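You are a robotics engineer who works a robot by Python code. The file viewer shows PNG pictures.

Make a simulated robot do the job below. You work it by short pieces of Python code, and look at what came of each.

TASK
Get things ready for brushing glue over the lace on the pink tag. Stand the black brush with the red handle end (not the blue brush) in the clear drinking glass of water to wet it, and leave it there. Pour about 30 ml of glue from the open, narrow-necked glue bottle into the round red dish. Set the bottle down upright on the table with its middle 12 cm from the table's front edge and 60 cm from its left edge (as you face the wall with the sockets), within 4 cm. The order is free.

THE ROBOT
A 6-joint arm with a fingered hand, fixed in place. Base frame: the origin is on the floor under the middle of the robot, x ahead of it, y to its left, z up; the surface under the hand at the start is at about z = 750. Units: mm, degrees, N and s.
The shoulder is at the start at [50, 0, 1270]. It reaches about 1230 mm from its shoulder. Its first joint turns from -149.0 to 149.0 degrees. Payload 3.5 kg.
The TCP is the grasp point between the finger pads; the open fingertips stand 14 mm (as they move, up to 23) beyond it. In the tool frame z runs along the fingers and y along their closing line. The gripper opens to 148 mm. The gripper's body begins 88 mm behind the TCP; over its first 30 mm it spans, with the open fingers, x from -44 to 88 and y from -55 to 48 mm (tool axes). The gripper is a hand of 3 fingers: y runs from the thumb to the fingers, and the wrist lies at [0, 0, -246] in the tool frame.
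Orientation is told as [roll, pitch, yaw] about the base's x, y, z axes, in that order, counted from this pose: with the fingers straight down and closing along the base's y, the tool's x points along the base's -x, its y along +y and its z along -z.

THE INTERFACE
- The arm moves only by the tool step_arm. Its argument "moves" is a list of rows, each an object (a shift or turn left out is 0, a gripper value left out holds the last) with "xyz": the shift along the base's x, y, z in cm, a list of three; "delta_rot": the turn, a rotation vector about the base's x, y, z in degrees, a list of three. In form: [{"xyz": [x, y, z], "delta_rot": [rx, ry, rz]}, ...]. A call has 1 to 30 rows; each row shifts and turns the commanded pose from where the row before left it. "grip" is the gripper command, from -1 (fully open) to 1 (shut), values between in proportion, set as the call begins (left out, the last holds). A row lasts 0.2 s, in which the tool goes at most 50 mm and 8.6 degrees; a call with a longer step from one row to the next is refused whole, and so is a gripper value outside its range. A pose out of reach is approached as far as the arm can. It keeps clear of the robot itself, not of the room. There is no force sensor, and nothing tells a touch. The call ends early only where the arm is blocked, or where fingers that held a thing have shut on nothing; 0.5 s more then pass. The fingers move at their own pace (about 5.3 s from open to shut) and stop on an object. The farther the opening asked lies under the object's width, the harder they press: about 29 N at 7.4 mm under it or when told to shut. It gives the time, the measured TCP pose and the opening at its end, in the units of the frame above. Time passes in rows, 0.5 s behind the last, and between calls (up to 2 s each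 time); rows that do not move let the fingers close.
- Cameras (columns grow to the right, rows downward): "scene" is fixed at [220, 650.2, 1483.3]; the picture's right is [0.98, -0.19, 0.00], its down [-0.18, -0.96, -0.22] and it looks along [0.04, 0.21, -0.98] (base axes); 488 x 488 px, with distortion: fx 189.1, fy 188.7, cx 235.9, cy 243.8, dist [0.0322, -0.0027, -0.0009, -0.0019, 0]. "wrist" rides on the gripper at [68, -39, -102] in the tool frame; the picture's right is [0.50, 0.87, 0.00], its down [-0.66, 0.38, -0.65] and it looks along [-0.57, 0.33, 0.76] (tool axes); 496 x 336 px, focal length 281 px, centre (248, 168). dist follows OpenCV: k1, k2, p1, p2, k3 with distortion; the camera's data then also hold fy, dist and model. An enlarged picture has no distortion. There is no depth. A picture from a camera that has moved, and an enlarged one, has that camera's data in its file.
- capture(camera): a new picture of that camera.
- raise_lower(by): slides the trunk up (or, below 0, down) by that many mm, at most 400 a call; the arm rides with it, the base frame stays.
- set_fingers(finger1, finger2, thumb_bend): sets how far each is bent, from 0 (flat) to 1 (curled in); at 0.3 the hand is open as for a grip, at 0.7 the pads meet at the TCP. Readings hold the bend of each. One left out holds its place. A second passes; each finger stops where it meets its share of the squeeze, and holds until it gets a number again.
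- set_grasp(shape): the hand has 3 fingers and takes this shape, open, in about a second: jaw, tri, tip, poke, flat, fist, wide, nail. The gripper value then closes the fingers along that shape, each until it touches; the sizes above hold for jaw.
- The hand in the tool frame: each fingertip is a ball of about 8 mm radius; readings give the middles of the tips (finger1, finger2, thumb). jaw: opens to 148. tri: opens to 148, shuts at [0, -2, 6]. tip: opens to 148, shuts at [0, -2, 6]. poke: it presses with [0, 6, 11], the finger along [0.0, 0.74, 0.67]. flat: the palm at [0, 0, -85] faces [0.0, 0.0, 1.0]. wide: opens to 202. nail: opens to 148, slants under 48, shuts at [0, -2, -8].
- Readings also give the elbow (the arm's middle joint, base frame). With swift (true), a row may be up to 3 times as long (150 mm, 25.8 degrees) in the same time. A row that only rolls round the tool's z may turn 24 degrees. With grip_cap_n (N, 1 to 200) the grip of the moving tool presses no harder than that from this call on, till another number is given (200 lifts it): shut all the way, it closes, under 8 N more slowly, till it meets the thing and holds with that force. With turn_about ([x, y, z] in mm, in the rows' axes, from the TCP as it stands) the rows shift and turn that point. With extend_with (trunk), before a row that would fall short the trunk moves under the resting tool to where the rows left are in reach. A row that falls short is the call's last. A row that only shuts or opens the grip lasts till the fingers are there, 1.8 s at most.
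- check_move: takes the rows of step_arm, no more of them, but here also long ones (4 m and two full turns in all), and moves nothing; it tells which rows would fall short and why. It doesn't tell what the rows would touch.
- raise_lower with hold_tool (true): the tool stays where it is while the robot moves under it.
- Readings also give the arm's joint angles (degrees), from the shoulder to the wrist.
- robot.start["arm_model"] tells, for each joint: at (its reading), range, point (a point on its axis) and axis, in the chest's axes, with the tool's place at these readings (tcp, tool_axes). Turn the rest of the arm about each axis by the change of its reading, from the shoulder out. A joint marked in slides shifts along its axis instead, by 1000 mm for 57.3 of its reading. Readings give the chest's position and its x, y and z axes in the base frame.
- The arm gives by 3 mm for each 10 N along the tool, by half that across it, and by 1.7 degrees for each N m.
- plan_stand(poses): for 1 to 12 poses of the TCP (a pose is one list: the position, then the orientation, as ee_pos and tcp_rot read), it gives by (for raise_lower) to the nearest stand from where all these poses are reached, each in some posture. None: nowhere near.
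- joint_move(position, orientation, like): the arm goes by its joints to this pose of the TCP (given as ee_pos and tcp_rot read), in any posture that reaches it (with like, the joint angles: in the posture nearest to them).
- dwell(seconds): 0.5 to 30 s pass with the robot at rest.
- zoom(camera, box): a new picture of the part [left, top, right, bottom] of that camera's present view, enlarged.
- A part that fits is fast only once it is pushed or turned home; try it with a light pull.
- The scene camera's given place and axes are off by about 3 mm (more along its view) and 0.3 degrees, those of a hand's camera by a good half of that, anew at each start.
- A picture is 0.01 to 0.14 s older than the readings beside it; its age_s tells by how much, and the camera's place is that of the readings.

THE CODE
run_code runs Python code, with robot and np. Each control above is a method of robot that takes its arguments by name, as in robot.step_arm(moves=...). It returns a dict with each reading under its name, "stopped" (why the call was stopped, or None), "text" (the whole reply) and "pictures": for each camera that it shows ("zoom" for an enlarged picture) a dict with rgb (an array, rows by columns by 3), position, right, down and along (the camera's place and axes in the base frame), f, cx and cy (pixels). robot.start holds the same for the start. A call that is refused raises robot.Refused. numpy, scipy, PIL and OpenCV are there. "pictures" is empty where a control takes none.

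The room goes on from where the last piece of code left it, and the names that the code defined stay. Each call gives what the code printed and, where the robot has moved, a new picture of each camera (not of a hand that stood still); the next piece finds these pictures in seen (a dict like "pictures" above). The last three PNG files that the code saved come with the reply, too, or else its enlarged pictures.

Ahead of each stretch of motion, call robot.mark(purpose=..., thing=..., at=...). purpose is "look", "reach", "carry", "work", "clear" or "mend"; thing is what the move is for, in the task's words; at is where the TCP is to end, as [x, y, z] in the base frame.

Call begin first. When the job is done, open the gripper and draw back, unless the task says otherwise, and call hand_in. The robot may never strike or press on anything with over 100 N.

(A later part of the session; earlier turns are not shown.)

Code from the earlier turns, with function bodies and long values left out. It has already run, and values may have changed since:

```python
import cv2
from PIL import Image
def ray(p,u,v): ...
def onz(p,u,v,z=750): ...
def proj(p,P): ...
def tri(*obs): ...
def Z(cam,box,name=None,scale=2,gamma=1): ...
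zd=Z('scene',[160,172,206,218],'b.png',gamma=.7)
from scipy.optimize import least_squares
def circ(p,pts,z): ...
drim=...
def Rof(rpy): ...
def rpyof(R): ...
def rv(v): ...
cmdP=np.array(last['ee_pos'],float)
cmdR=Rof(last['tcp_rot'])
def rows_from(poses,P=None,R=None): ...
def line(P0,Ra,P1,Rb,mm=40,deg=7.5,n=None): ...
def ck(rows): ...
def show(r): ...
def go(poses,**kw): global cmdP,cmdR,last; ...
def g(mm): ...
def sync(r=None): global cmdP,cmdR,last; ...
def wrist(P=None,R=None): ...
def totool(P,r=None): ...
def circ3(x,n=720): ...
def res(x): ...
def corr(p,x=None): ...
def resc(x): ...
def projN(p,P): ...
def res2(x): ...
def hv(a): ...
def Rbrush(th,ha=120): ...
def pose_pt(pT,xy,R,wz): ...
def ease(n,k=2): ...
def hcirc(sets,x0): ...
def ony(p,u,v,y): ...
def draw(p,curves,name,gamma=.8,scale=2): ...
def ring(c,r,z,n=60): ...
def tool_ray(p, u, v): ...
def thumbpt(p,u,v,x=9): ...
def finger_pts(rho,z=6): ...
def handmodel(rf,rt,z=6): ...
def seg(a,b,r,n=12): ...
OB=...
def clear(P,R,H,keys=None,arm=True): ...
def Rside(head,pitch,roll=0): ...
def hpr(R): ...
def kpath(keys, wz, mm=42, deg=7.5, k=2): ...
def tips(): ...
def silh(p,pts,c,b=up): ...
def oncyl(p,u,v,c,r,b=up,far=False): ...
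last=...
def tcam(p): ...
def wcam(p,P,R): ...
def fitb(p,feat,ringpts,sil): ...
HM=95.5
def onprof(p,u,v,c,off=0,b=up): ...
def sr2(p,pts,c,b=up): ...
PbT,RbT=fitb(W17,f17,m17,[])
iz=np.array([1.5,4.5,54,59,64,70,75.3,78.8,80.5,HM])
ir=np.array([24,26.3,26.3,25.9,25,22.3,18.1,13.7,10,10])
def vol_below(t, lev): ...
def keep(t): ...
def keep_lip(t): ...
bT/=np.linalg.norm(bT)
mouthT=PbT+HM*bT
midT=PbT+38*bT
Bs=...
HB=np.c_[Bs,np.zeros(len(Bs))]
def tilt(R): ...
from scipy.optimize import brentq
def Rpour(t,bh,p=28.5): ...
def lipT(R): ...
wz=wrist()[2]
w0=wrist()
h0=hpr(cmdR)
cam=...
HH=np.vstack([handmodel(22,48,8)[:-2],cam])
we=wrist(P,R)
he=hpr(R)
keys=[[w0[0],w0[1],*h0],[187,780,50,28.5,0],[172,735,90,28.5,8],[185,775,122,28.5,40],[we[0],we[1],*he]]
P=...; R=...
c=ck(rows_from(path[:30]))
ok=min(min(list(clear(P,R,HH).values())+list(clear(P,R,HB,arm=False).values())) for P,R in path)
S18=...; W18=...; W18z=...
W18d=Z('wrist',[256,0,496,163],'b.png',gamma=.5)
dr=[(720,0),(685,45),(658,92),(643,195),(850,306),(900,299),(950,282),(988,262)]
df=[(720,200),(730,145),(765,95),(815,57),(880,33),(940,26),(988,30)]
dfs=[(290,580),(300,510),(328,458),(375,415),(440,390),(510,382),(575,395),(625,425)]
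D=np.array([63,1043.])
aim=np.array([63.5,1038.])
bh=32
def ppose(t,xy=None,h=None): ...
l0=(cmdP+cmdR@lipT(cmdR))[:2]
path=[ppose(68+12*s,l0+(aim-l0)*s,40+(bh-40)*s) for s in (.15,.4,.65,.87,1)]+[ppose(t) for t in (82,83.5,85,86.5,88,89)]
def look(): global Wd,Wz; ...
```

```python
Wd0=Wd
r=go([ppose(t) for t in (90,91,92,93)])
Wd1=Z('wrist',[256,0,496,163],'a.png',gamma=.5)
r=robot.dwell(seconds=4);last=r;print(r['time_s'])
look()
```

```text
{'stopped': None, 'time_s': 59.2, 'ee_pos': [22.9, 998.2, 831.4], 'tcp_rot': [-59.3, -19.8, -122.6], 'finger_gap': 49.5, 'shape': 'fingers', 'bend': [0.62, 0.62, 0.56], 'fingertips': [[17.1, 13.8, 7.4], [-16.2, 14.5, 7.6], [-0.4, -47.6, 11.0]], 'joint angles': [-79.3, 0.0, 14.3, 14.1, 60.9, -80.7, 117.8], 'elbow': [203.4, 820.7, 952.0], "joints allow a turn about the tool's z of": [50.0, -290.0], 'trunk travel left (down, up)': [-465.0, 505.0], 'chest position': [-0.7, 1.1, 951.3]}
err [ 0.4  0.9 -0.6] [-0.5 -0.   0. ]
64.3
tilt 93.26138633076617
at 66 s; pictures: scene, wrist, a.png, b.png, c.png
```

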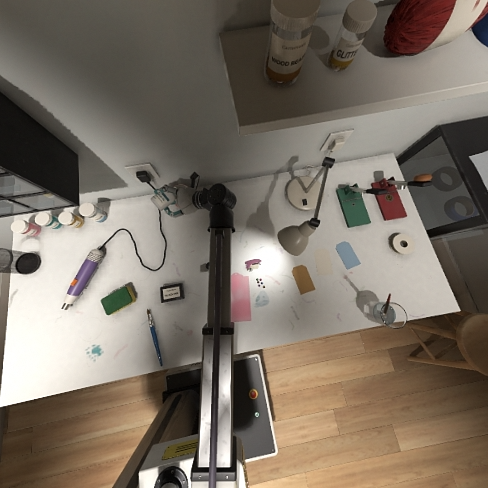

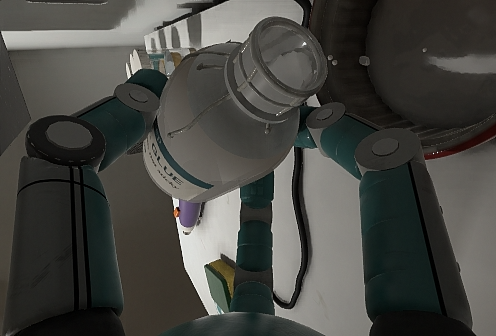

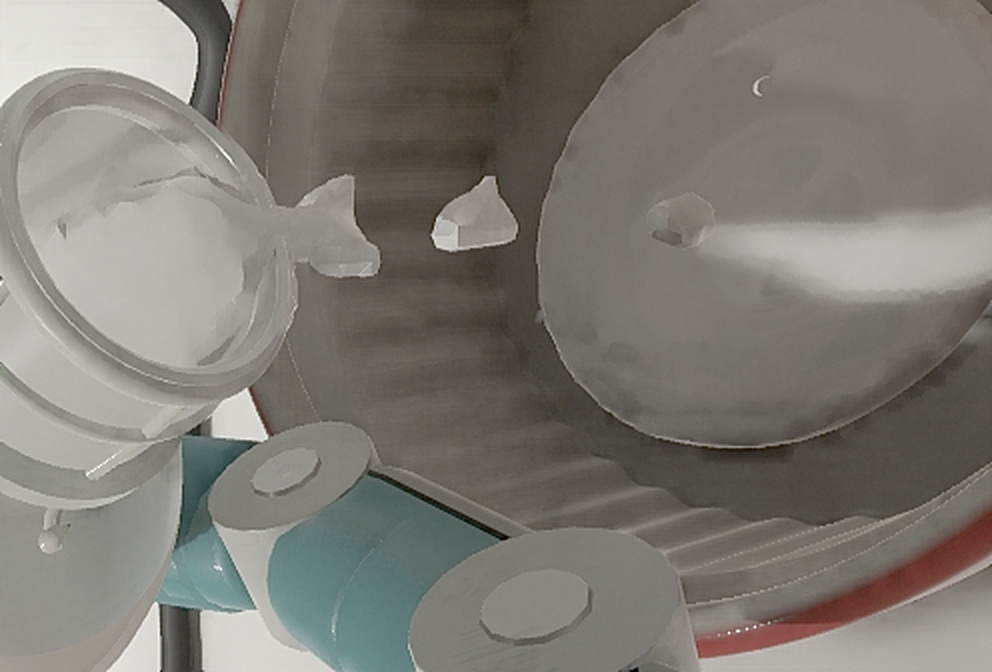

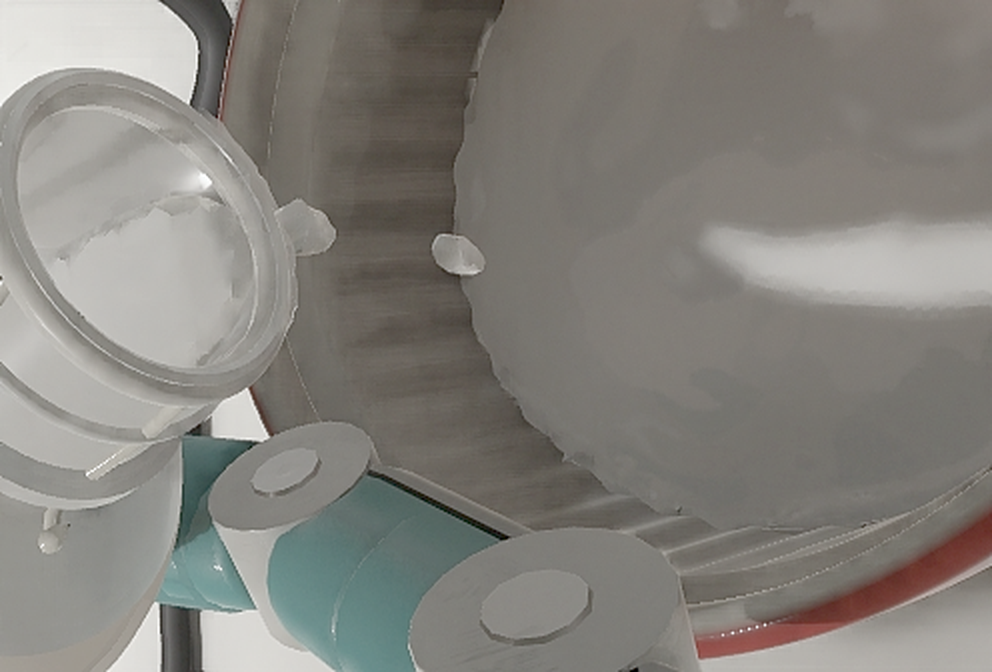

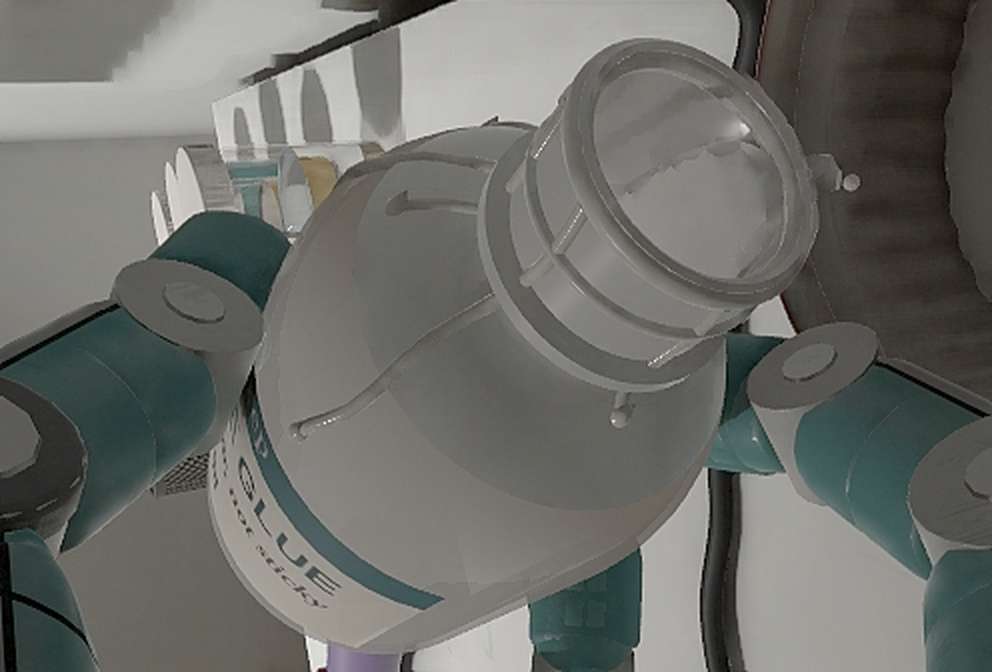

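```python
fl1=[(490,160),(487,230),(505,330),(540,400),(600,455),(680,500),(745,515)]
rm=[(243,0),(226,60),(217,120),(252,395),(270,435)]
cf=circ(Wd1,fl1,753);print(cf)
def fitc(p,pts,z,r):
    P=np.array([onz(p,u/2,v/2,z)[:2] for u,v in pts])
    return least_squares(lambda c:np.linalg.norm(P-c,axis=1)-r,D).x
cf=np.array([*fitc(Wd1,fl1,753,38.3),750]);print(cf)
print([oncyl(Wd1,u/2,v/2,cf,38.3,far=True)[2].round(1) for u,v in fl1])
print([oncyl(Wd,u/2,v/2,cf,38.5,far=True)[2].round(1) for u,v in [(478,55),(466,100),(454,170),(454,220),(472,320),(500,385),(540,435)]])
def inner_hit(p,u,v):
    q=tcam(p);o,d=ray(q,u/2,v/2);X=o+np.outer(np.arange(40,300,.05),d);h=(X-PbT)@bT;r=np.linalg.norm(X-PbT-np.outer(h,bT),axis=1)
    ins=np.where((r<np.interp(h,iz,ir))&(h>1.5)&(h<HM))[0];return X[ins[0]],X[ins[-1]]
def bvol(p,pts,R,k):
    return [round(vol_below(tilt(R),(R@(inner_hit(p,u,v)[k]-PbT))[2]),1) for u,v in pts]
print('68',bvol(W18z,[(368,450),(376,510),(368,555)],Rpour(68,40),1))
print('89',bvol(Wz,[(398,485),(412,535),(424,585)],Rpour(89.1,32),1))
print('93',bvol(Wz,[(430,500),(448,540),(466,578)],Rpour(93.2,32),1))
look()
```

```text
(array([  58.5, 1040.6,   37. ]), np.float64(0.3))
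[  59.6 1041.6  750. ]
[np.float64(752.7), np.float64(752.8), np.float64(753.3), np.float64(753.7), np.float64(752.6), np.float64(752.9), np.float64(752.1)]
[np.float64(759.1), np.float64(759.0), np.float64(759.0), np.float64(758.8), np.float64(758.5), np.float64(758.6), np.float64(758.2)]
68 [np.float64(34.9), np.float64(32.2), np.float64(36.7)]
89 [np.float64(63.5), np.float64(62.3), np.float64(62.6)]
93 [np.float64(55.5), np.float64(51.3), np.float64(46.7)]
tilt 93.26138633076617
at 69 s; pictures: b.png, c.png
```

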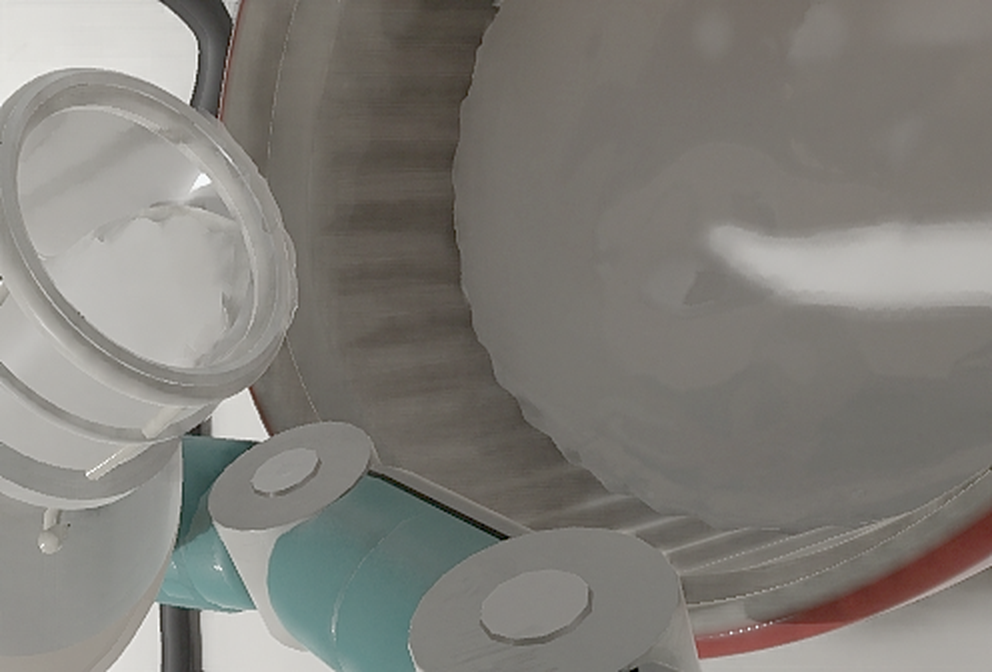

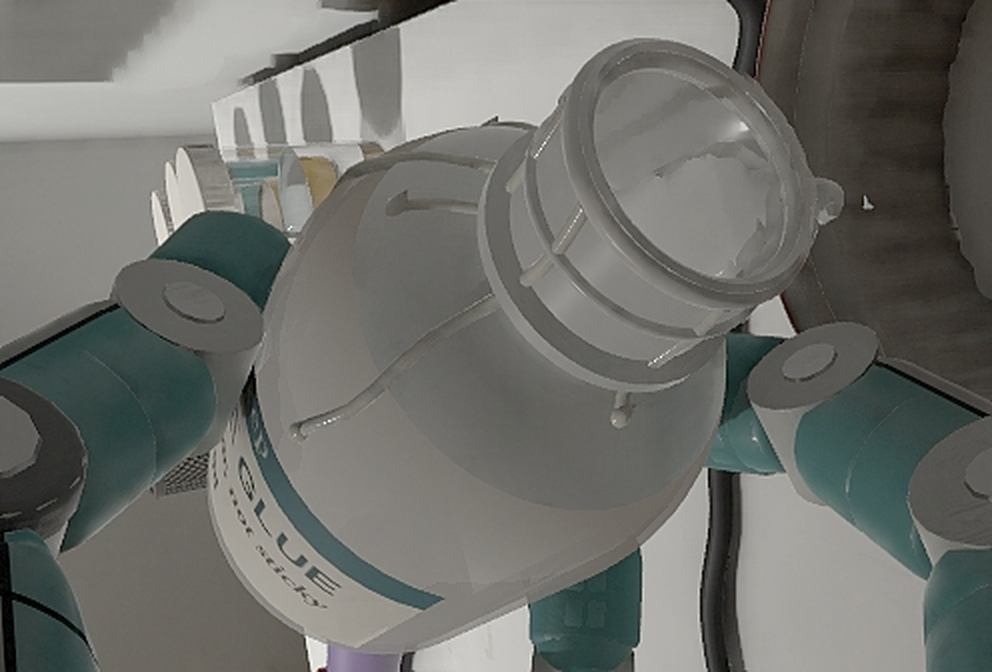

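```python
def surf(R,V):
    t=tilt(R);lev=brentq(lambda l:vol_below(t,l)-V,-40,100);uT=R[2];q=uT-bT*(uT@bT);s=np.linalg.norm(q);q/=s;w=np.cross(bT,q)
    pts=[]
    for h in np.arange(1.5,HM,1.5):
        r=np.interp(h,iz,ir);a=(lev-h*(uT@bT))/s
        if abs(a)<r:
            k=np.sqrt(r*r-a*a)
            for m in ((-1,1) if h>1.6 else np.linspace(-1,1,25)): pts.append(PbT+h*bT+a*q+m*k*w)
    return np.array(pts)
def enh(p,lo,hi):
    q=dict(p);a=cv2.GaussianBlur(p['rgb'].astype(np.float32),(0,0),.7);q['rgb']=np.clip((a-lo)/(hi-lo)*255,0,255).astype(np.uint8);return q
Wq=Z('wrist',[150,60,340,205])
a=Wq['rgb'][150:260,130:300].mean(2);lo,hi=np.percentile(a,[8,97]);print(lo,hi)
E=enh(tcam(Wq),lo-8,hi+12)
Rn=Rpour(93.2,32)
draw(E,[],'a.png',gamma=1)
draw(E,[(surf(Rn,30),(255,0,0)),(surf(Rn,40),(0,255,0)),(surf(Rn,50),(0,80,255))],'b.png',gamma=1)
draw(tcam(Wd),[(surf(Rn,35),(255,0,0)),(surf(Rn,40),(0,255,0)),(surf(Rn,50),(0,80,255))],'c.png',gamma=.6)
```

```text
58.0 92.66666666666667
at 72 s; pictures: a.png, b.png, c.png
```

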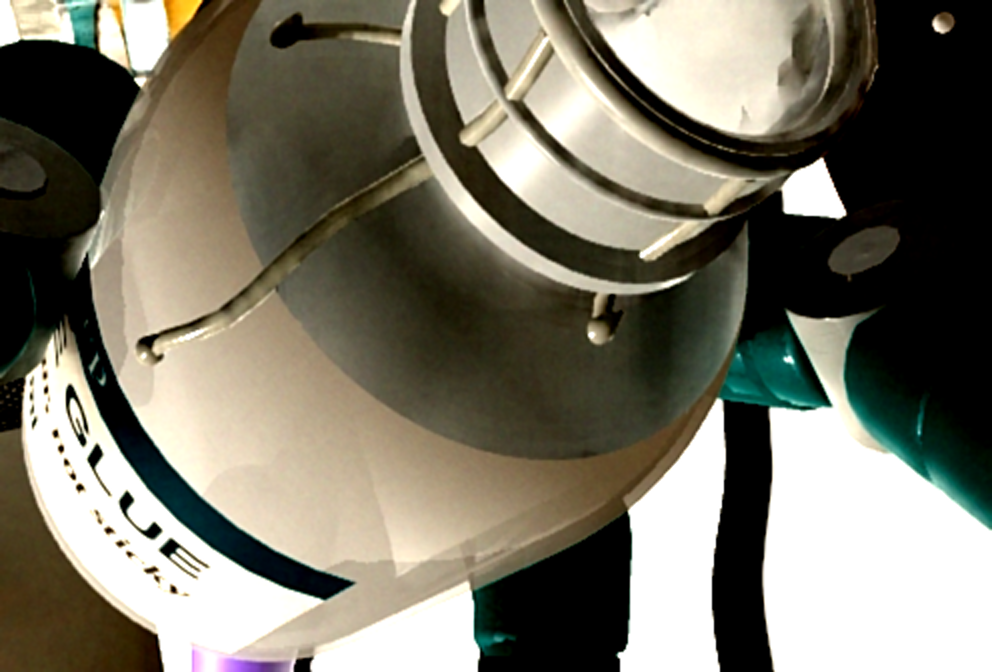

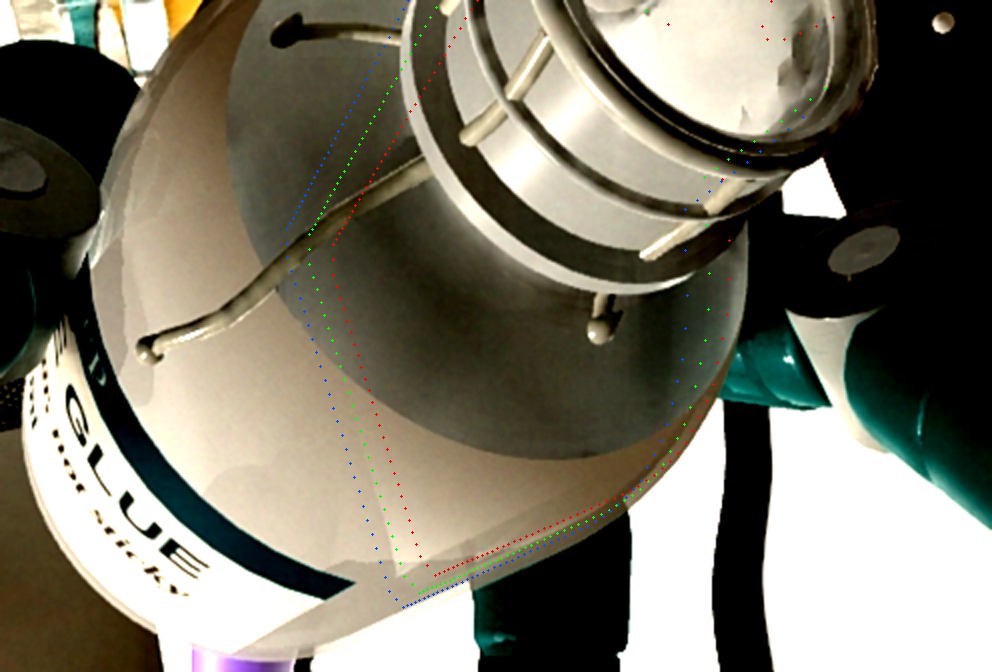

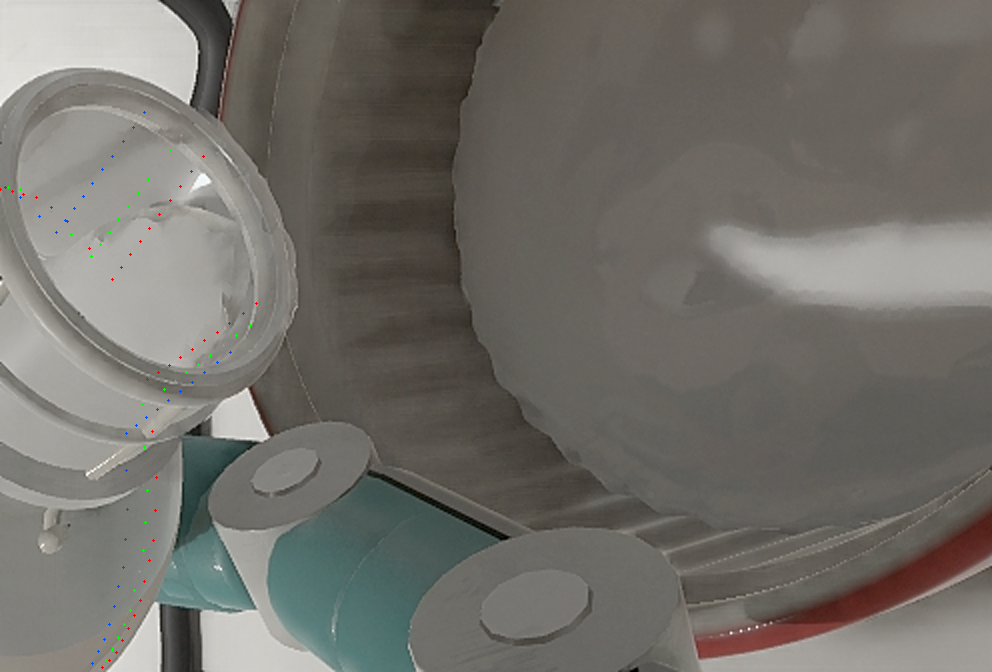

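```python
r=go([ppose(t) for t in (94,95,96)])
r=robot.dwell(seconds=3);last=r;print(r['time_s'],tilt(Rof(r['tcp_rot'])))
def look2(t):
    global Wq,Wd
    Wq=Z('wrist',[150,60,340,205]);Wd=Z('wrist',[256,0,496,163],'c.png',gamma=.5)
    a=Wq['rgb'][150:260,130:300].mean(2);lo,hi=np.percentile(a,[8,97])
    E=enh(tcam(Wq),lo,hi+12);Rn=Rpour(t,32)
    draw(E,[],'a.png',gamma=1)
    draw(E,[(surf(Rn,27.5),(255,0,0)),(surf(Rn,32.5),(0,255,0)),(surf(Rn,37.5),(0,80,255))],'b.png',gamma=1)
Wq93=Wq;Wd93=Wd
look2(96.2)
```

```text
{'stopped': None, 'time_s': 75.5, 'ee_pos': [22.9, 998.5, 831.5], 'tcp_rot': [-58.4, -23.4, -122.9], 'finger_gap': 49.5, 'shape': 'fingers', 'bend': [0.62, 0.62, 0.56], 'fingertips': [[17.1, 13.8, 7.4], [-16.2, 14.5, 7.6], [-0.4, -47.6, 11.0]], 'joint angles': [-79.2, 0.0, 14.5, 14.3, 61.1, -82.5, 121.0], 'elbow': [206.5, 828.1, 950.1], "joints allow a turn about the tool's z of": [50.0, -290.0], 'trunk travel left (down, up)': [-465.0, 505.0], 'chest position': [-0.7, 1.1, 951.3]}
err [-0.   1.4 -0.5] [-0.5 -0.1 -0.1]
78.8 96.1574893296665
at 80 s; pictures: scene, wrist, c.png, a.png, b.png
```

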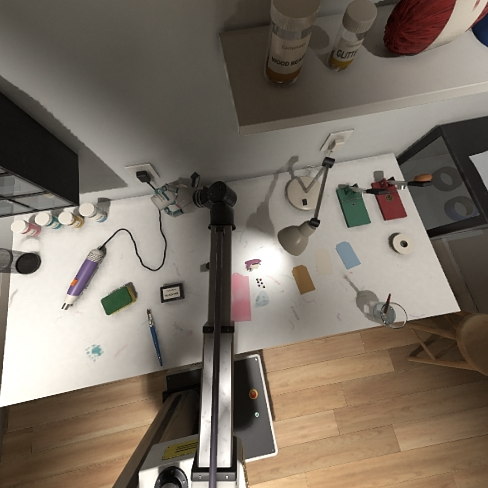

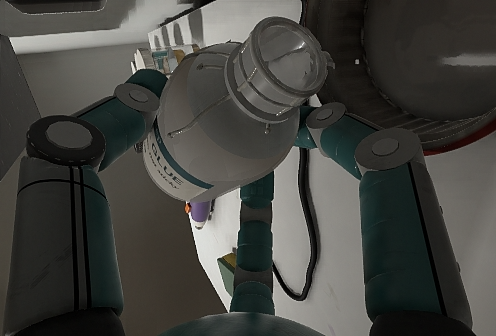

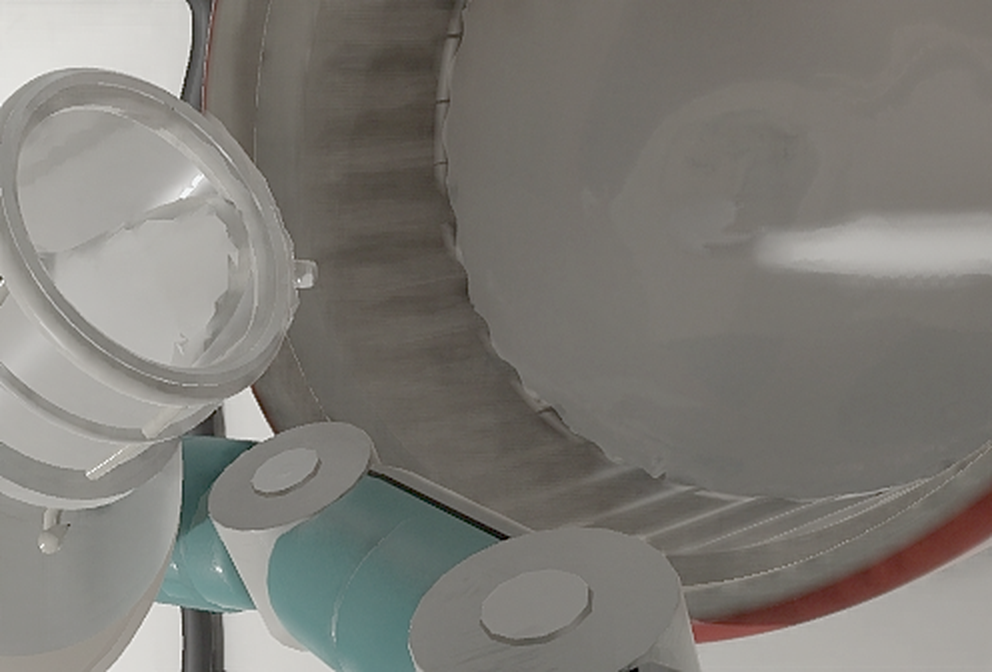

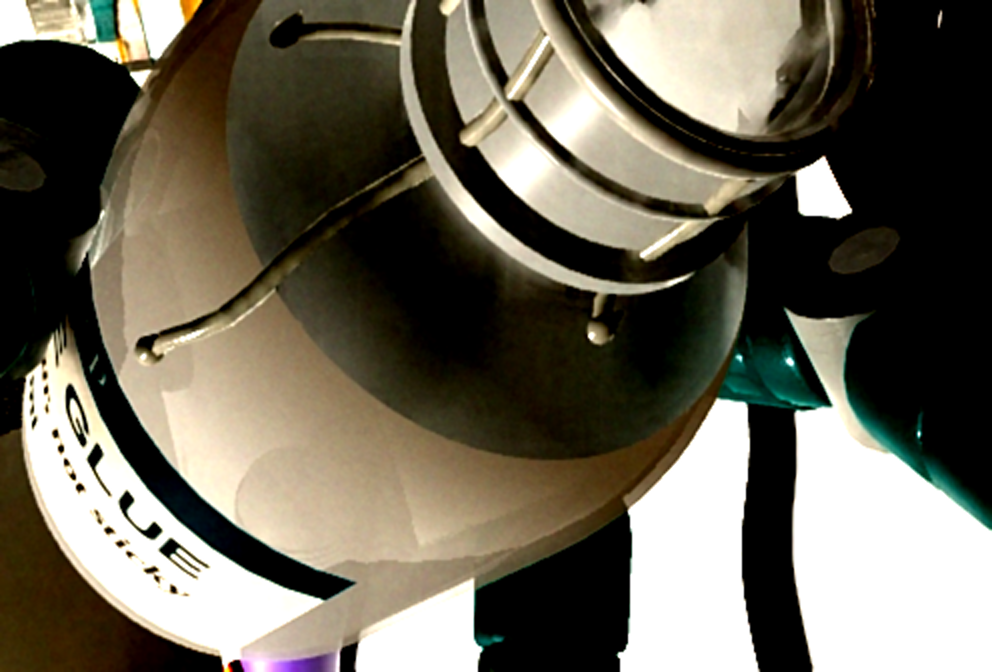

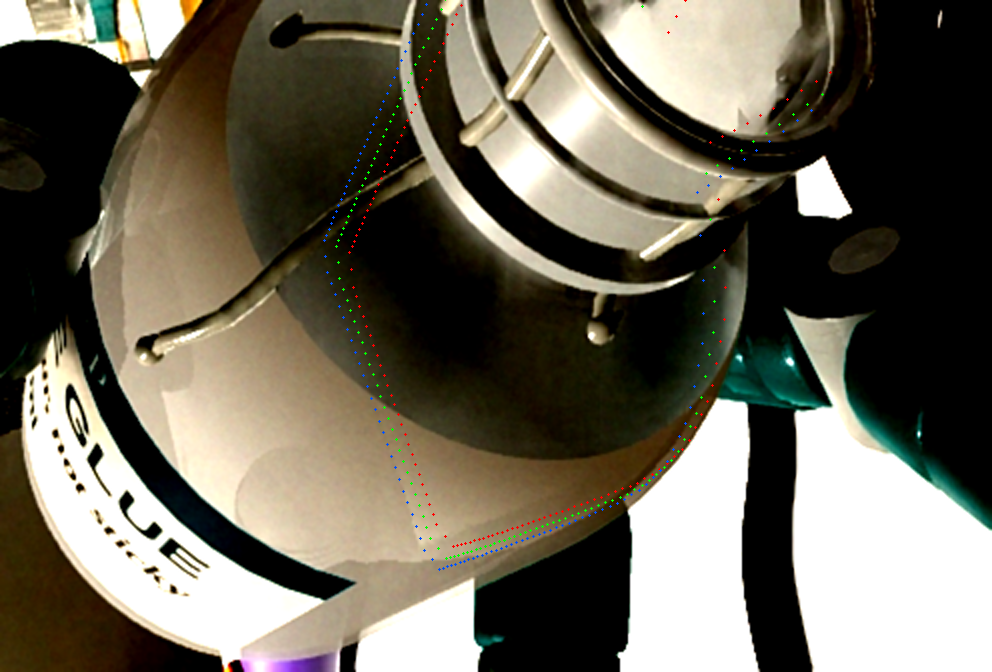

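```python
Wd96a=Wd
print([oncyl(Wd,u/2,v/2,cf,38.5,far=True)[2].round(1) for u,v in [(460,30),(450,100),(447,170),(456,240),(470,295),(495,350),(560,415)]])
print([oncyl(Wd,u/2,v/2,cf,38.5,far=True)[2].round(1) for u,v in [(447,30),(437,100),(436,170),(444,240)]])
print('rim',fitc(Wd93,[(243,0),(226,60),(217,120),(252,395),(270,435),(700,658),(800,644),(900,608),(988,562)],790,44.5),fitc(Wd,[(213,0),(204,60),(201,105),(252,395),(272,432),(700,642),(800,626),(900,587),(988,537)],790,44.5))
look2(96.2)
Rn=Rpour(96.2,32)
draw(tcam(Wd),[(surf(Rn,27.5),(255,0,0)),(surf(Rn,32.5),(0,255,0)),(surf(Rn,37.5),(0,80,255))],'c.png',gamma=.55)
```

```text
[np.float64(759.4), np.float64(759.1), np.float64(759.2), np.float64(759.2), np.float64(759.7), np.float64(760.1), np.float64(758.8)]
[np.float64(761.6), np.float64(761.3), np.float64(761.1), np.float64(761.2)]
rim [  57.7 1039.8] [  57.9 1038.9]
at 84 s; pictures: a.png, b.png, c.png
```

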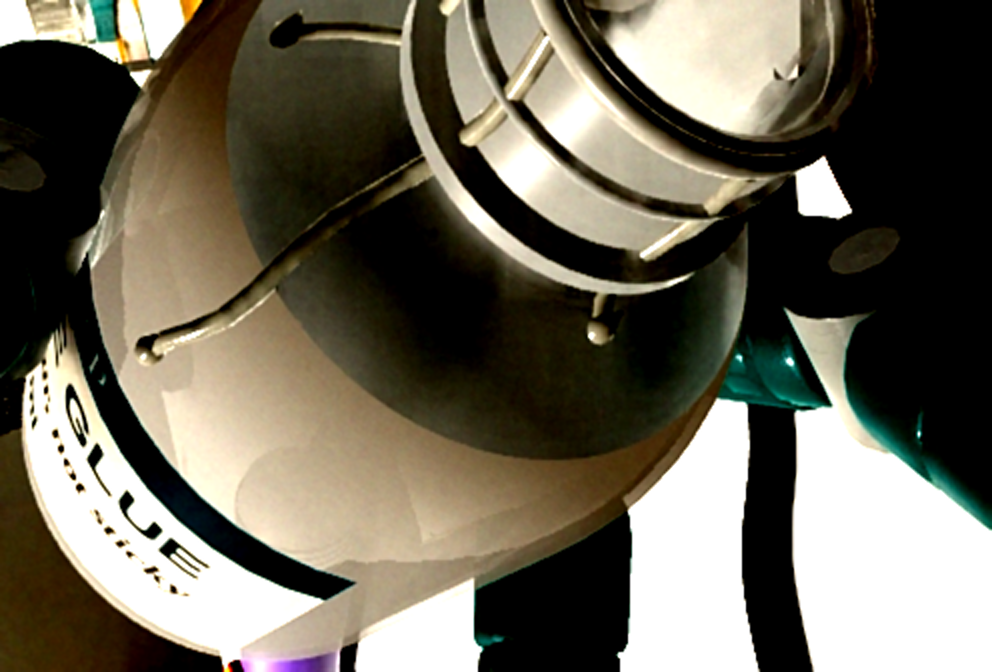

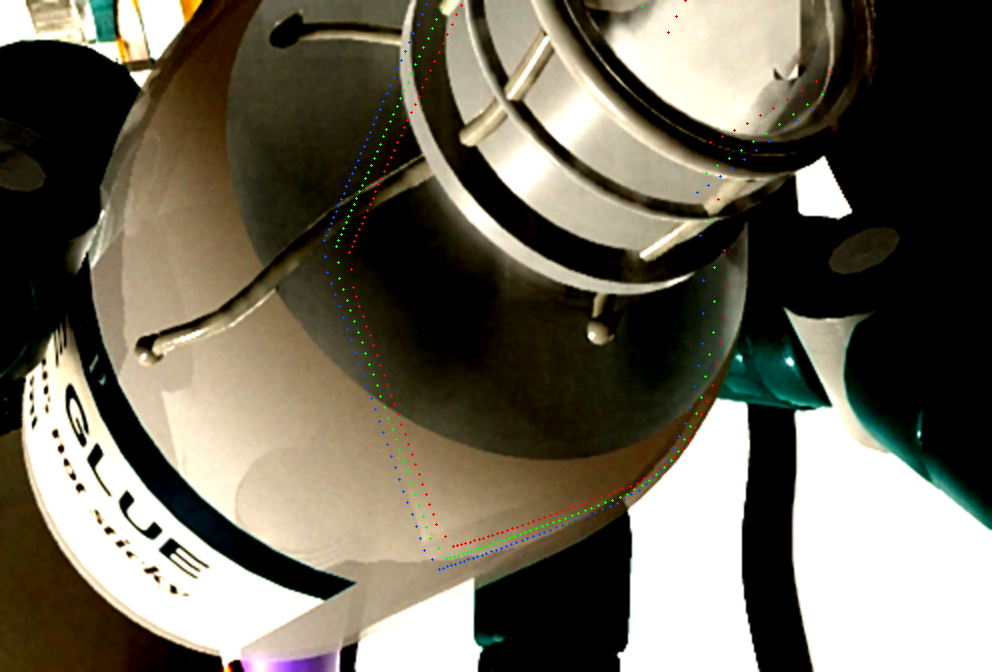

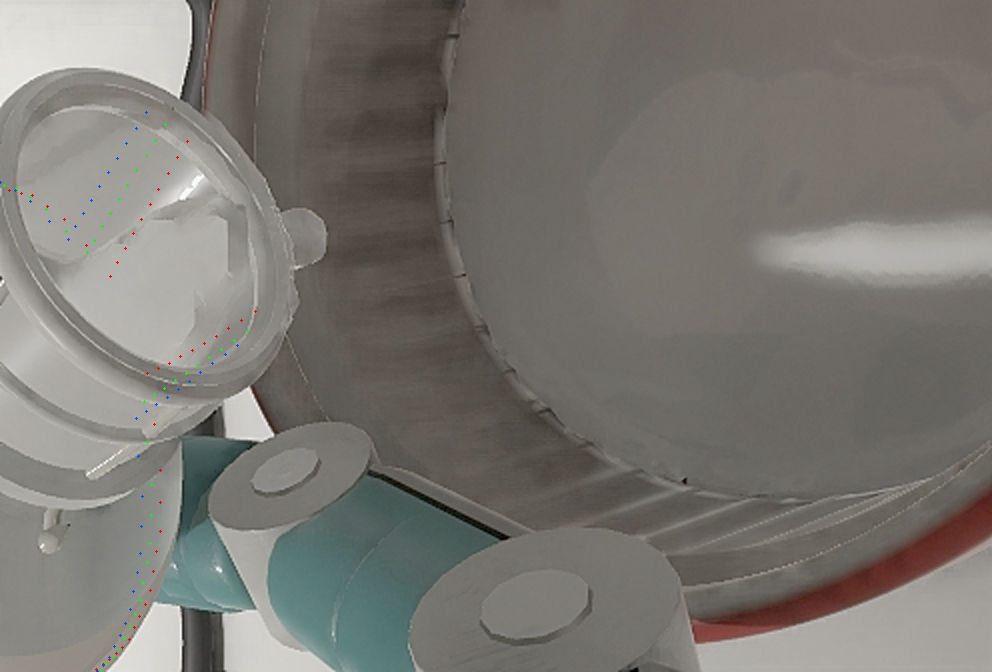

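```python
path=[ppose(96-31*s,aim+np.array([0,-6])*s,32+8*s) for s in ease(10,2)]
ok=min(min(list(clear(P,R,HH).values())+list(clear(P,R,HB,arm=False).values())) for P,R in path);print(ok,clear(*path[-1],HH,['dish','plug']),clear(*path[-1],HB,['dish','plug'],arm=False))
if ok>=8:
    r=go(path)
    Wd=Z('wrist',[256,0,496,163],'c.png',gamma=.5)
    Wz=Z('wrist',[80,5,380,208],'b.png',gamma=.6)
    S19=Z('scene',[135,155,215,235],'a.png',gamma=.7)
```

```text
9 {'table': 52, 'wall': 47, 'dish': 24, 'plug': 37} {'table': 55, 'wall': 42, 'dish': 32, 'plug': 33}
{'stopped': None, 'time_s': 88.6, 'ee_pos': [30.6, 993.5, 832.4], 'tcp_rot': [-60.6, 12.2, -111.3], 'finger_gap': 49.5, 'shape': 'fingers', 'bend': [0.62, 0.62, 0.56], 'fingertips': [[17.1, 13.8, 7.4], [-16.2, 14.5, 7.6], [-0.4, -47.6, 11.0]], 'joint angles': [-79.1, 0.0, 13.5, 13.3, 60.3, -75.0, 84.5], 'elbow': [200.4, 793.0, 950.2], "joints allow a turn about the tool's z of": [80.0, -250.0], 'trunk travel left (down, up)': [-465.0, 505.0], 'chest position': [-0.3, 0.8, 949.8]}
err [-0.7  0.7  0.4] [-0.3 -0.   0. ]
at 89 s; pictures: scene, wrist, c.png, b.png, a.png
```

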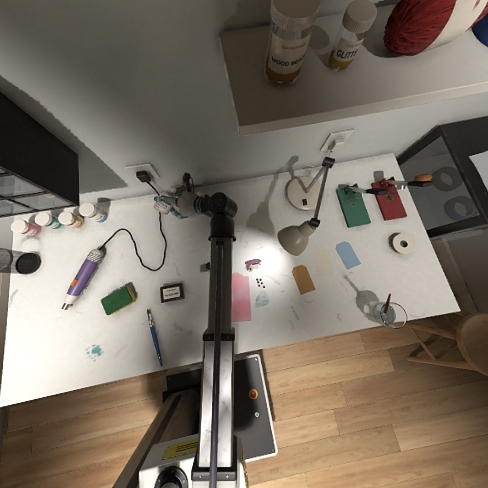

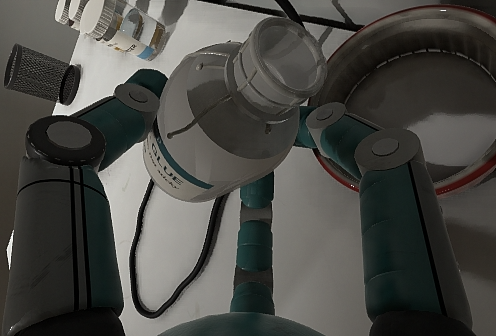

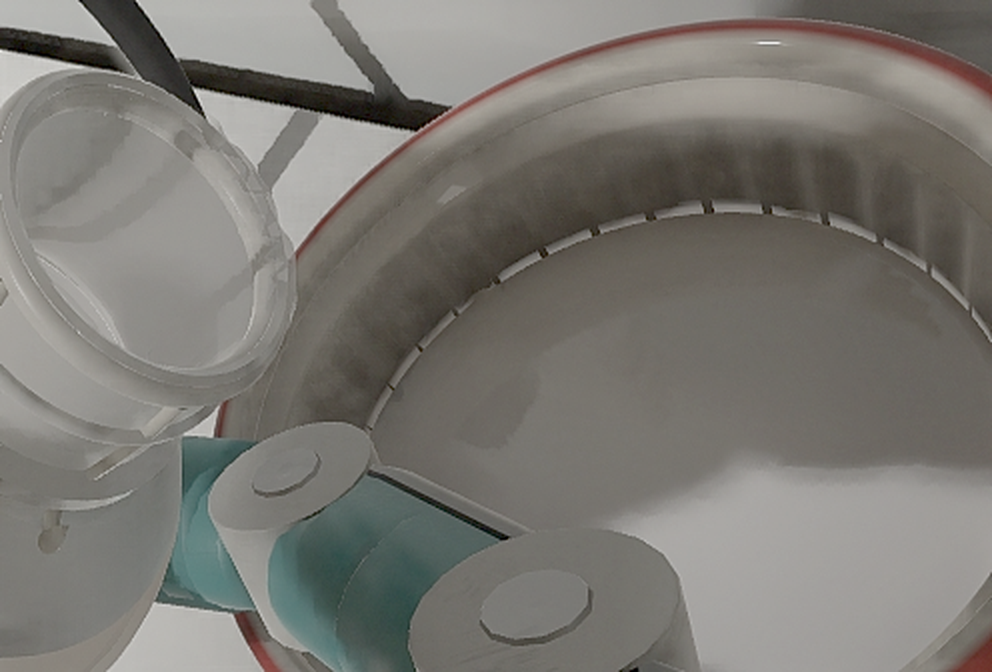

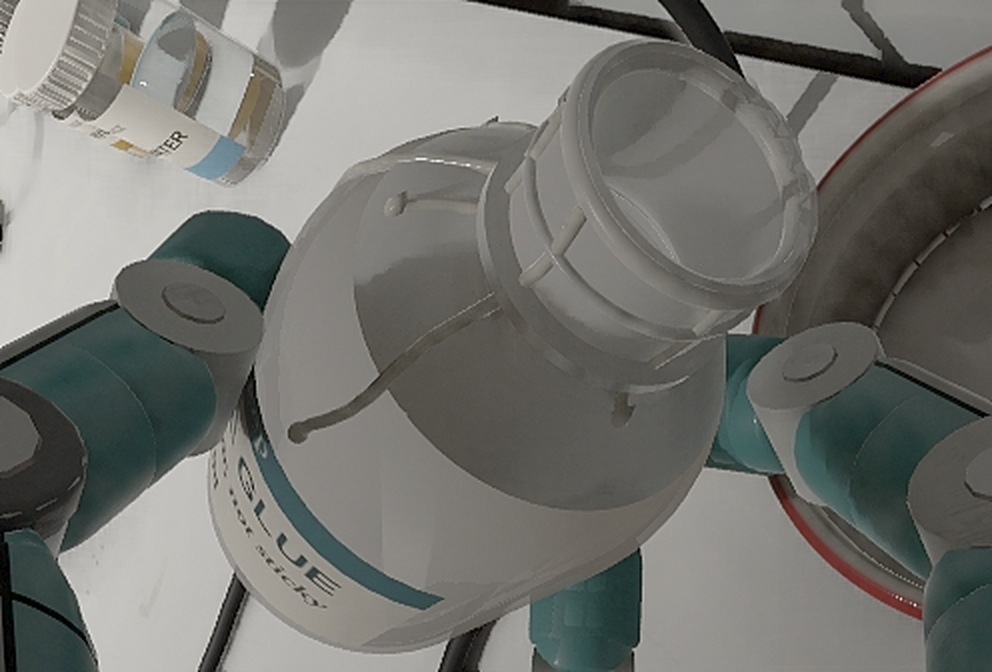

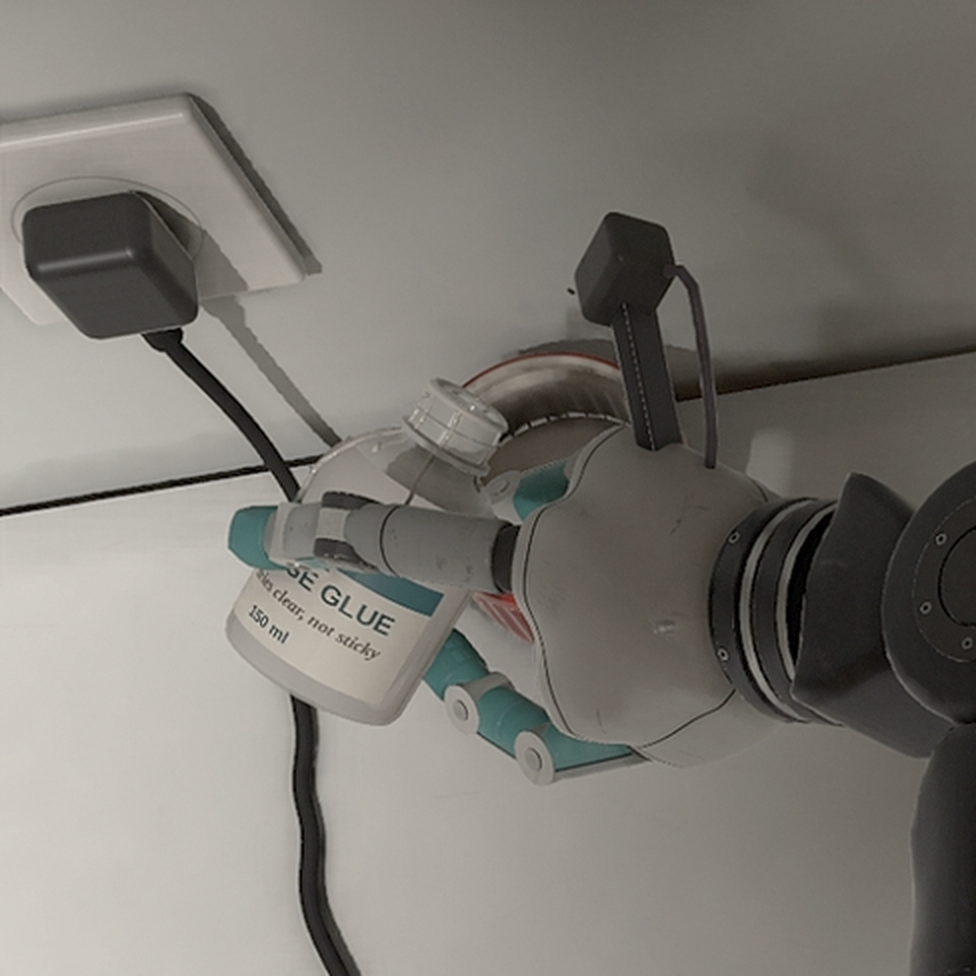

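```python
rmp=[(297,260),(370,172),(450,108),(600,42),(760,17),(900,38),(985,82),(217,425),(245,630)]
c3=circ(Wd,rmp,790);print(c3)
cc=np.array([*fitc(Wd,rmp,790,44.5),750])
print('level',[oncyl(Wd,u/2,v/2,cc,38.4,far=True)[2].round(1) for u,v in [(400,382),(475,305),(570,246),(680,215),(790,215),(905,258)]])
c18=np.array([*fitc(W18d,[(430,0),(370,68),(310,170),(287,240),(269,375),(280,425),(700,655),(800,643),(900,610),(988,566)],790,44.5),750])
print('floor',[oncyl(W18d,u/2,v/2,c18,38.2,far=True)[2].round(1) for u,v in [(432,385),(460,290),(520,210),(610,130),(720,75),(840,48),(940,57)]])
print('bottle',bvol(Wz,[(382,470),(382,520),(385,560)],cmdR,1),bvol(Wz,[(447,500),(440,540),(433,565)],cmdR,1))
T=np.array([10.,540])
Rt_=Rside(155,29.5);Pt,_=pose_pt(midT,T,Rt_,wz);wt=wrist(Pt,Rt_)
w0=wrist();h0=hpr(cmdR)
keys=[[w0[0],w0[1],*h0],[w0[0]-4,w0[1]-75,154,28.7,38],[w0[0]-8,w0[1]-190,155,29.2,4],[wt[0],wt[1],155,29.5,0]]
path=kpath(keys,wz,mm=26,deg=6.5,k=3);print(len(path))
ok=[min(list(clear(P,R,HH).values())+list(clear(P,R,HB,arm=False).values())) for P,R in path];print(ok)
print(ck(rows_from(path)))
```

```text
(array([  62.2, 1042.4,   45.1]), np.float64(0.8))
level [np.float64(756.9), np.float64(756.1), np.float64(756.9), np.float64(757.4), np.float64(758.2), np.float64(758.6)]
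floor [np.float64(750.9), np.float64(752.5), np.float64(752.1), np.float64(753.7), np.float64(754.7), np.float64(756.0), np.float64(755.8)]
bottle [np.float64(25.1), np.float64(25.5), np.float64(24.5)] [np.float64(6.1), np.float64(7.8), np.float64(9.5)]
25
[24, 25, 28, 34, 41, 44, 43, 42, 42, 41, 40, 40, 40, 40, 40, 40, 40, 39, 39, 39, 39, 39, 39, 39, 39]
every row is in reach
at 89 s; pictures: scene, wrist
```

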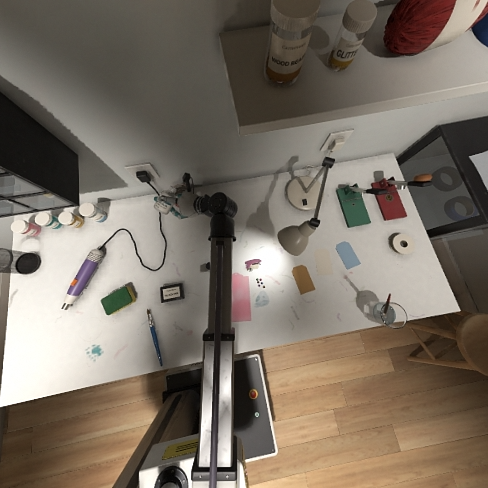

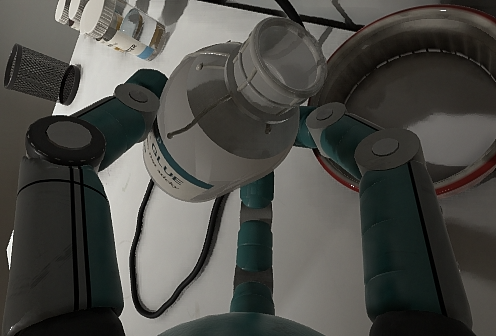

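```python
zd2=Z('scene',[160,172,206,218],'a.png',gamma=.6)
def crop(p,b,s,gm=.6):
    a=(255*(p['rgb']/255.)**gm).astype(np.uint8)[b[1]:b[3],b[0]:b[2]];return cv2.resize(a,None,fx=s,fy=s,interpolation=cv2.INTER_CUBIC)
bx=[140,115,340,235]
Image.fromarray(np.vstack([crop(zd,bx,5),crop(zd2,bx,5)])).save('a.png')
Wd=Z('wrist',[206,0,496,197],'c.png',gamma=.5)
Wq=Z('wrist',[130,50,340,205])
a=Wq['rgb'][150:260,130:300].mean(2);lo,hi=np.percentile(a,[8,97])
E=enh(tcam(Wq),lo-5,hi+12)
draw(E,[(surf(cmdR,25),(255,0,0)),(surf(cmdR,32.5),(0,255,0)),(surf(cmdR,40),(0,80,255))],'b.png',gamma=1)
```

```text
at 89 s; pictures: a.png, c.png, b.png
```

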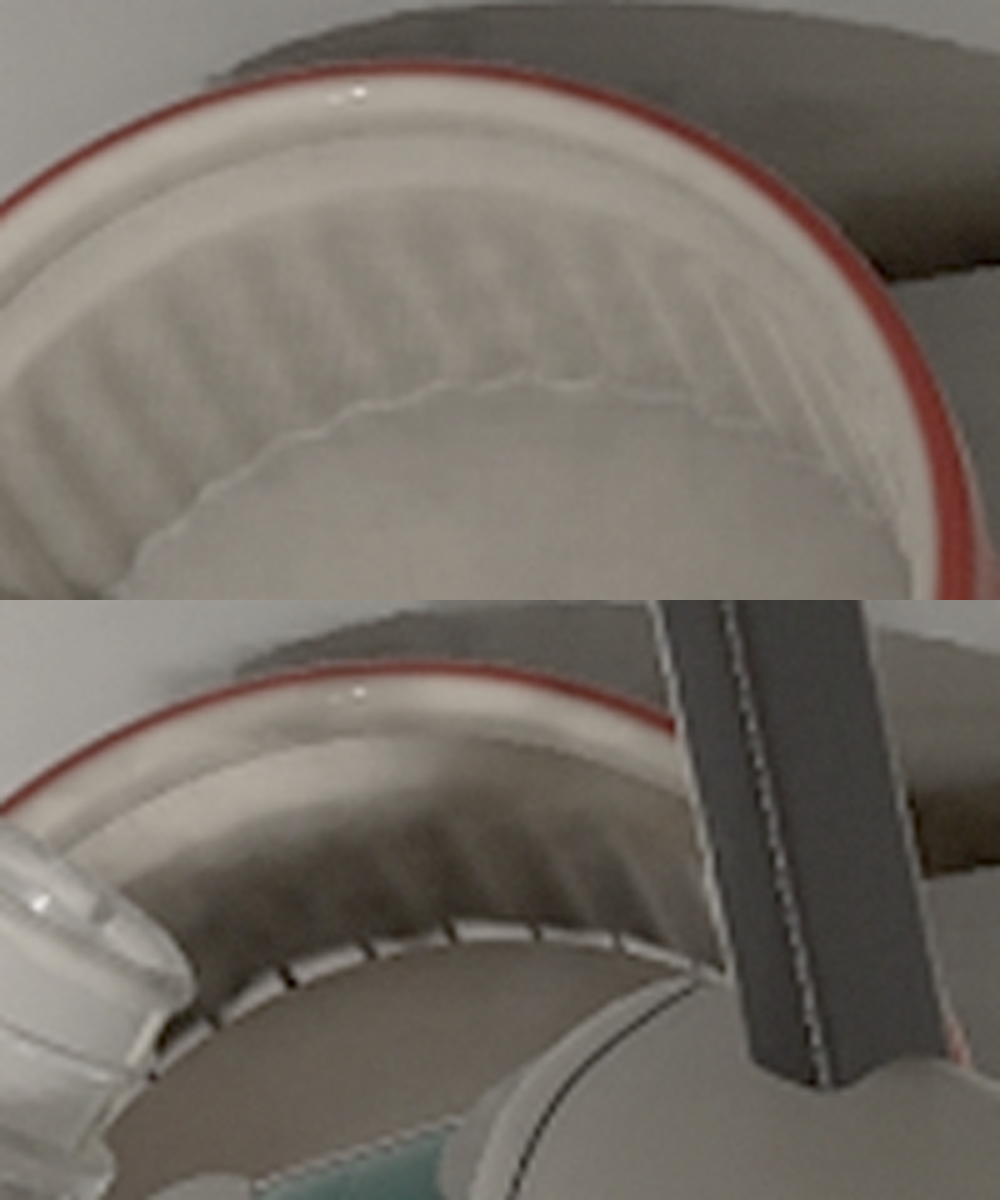

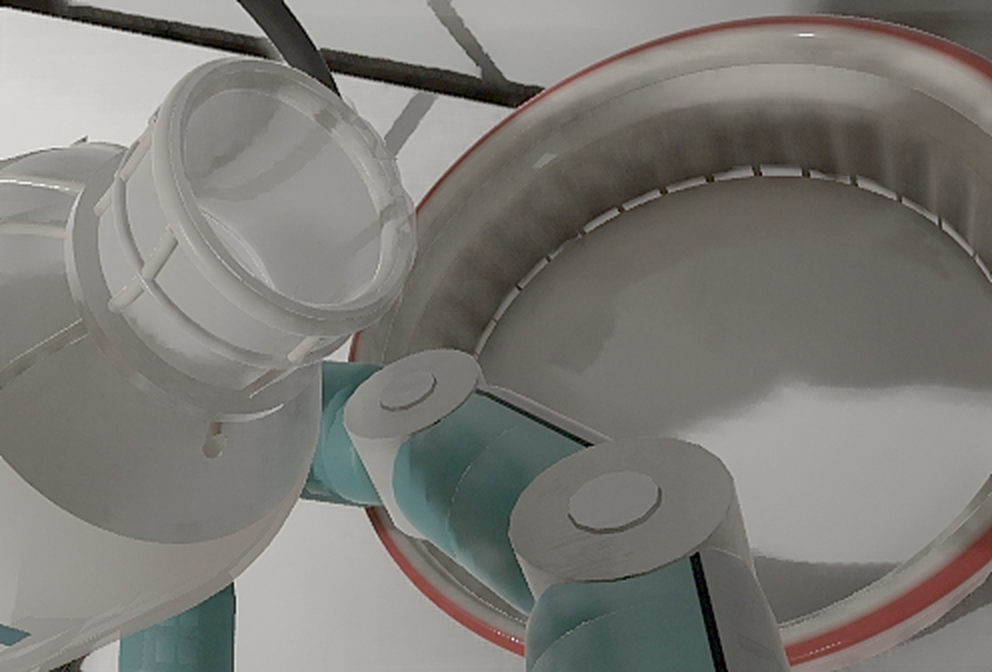

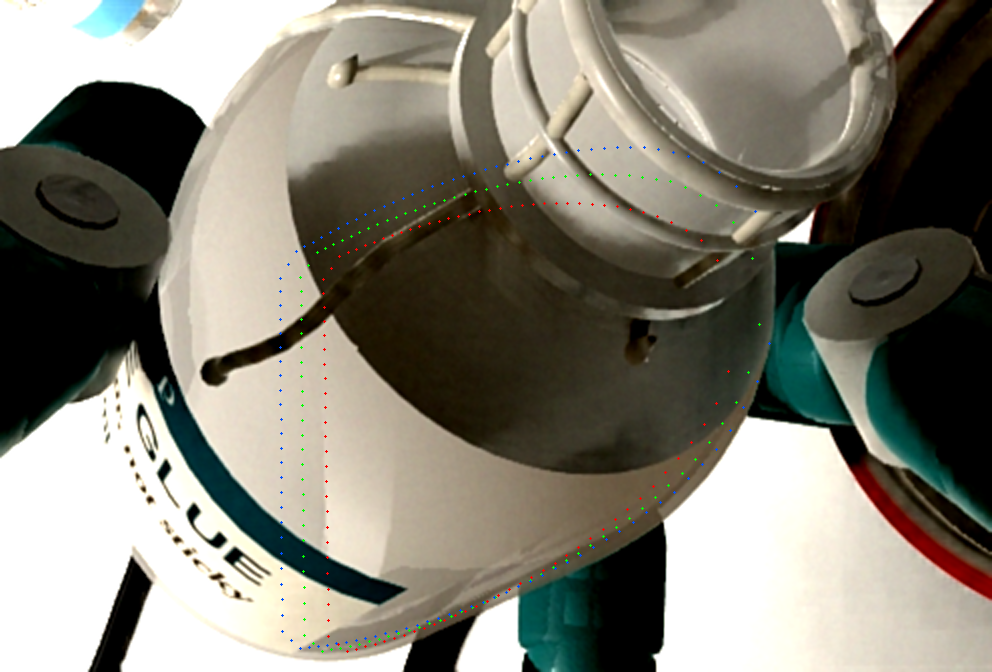

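```python
cs=np.array([65.9,1039.8,750]);czd=corr(zd)
print([oncyl(czd,140+u/5,115+v/5,cs,38.4,far=True)[2].round(1) for u,v in((520,383),(500,338),(495,323))])
robot.mark(purpose='carry',thing='open, narrow-necked glue bottle',at=[float(Pt[0]),float(Pt[1]),790])
r=go(path)
W20=Z('wrist',[80,5,380,208],'b.png',gamma=.6)
S20=Z('scene',[120,265,260,405],'a.png',gamma=.8)
print('base',np.array(r['ee_pos'])+Rof(r['tcp_rot'])@PbT,tilt(Rof(r['tcp_rot'])))
```

```text
[np.float64(751.1), np.float64(758.3), np.float64(760.6)]
{'stopped': None, 'time_s': 94.4, 'ee_pos': [19.5, 554.0, 828.7], 'tcp_rot': [-0.3, 60.5, -25.5], 'finger_gap': 49.5, 'shape': 'fingers', 'bend': [0.62, 0.62, 0.56], 'fingertips': [[17.1, 13.8, 7.4], [-16.2, 14.5, 7.6], [-0.4, -47.6, 11.0]], 'joint angles': [-70.5, 0.0, 1.5, 1.3, 60.5, -85.1, 2.9], 'elbow': [179.9, 368.1, 950.2], "joints allow a turn about the tool's z of": [170.0, -170.0], 'trunk travel left (down, up)': [-465.0, 505.0], 'chest position': [-0.3, 0.7, 949.7]}
err [-1.1  0.9  0.4] [-0.1  0.1 -0.2]
base [  8.6 540.8 789.8] 0.3947091278648573
at 95 s; pictures: scene, wrist, b.png, a.png
```

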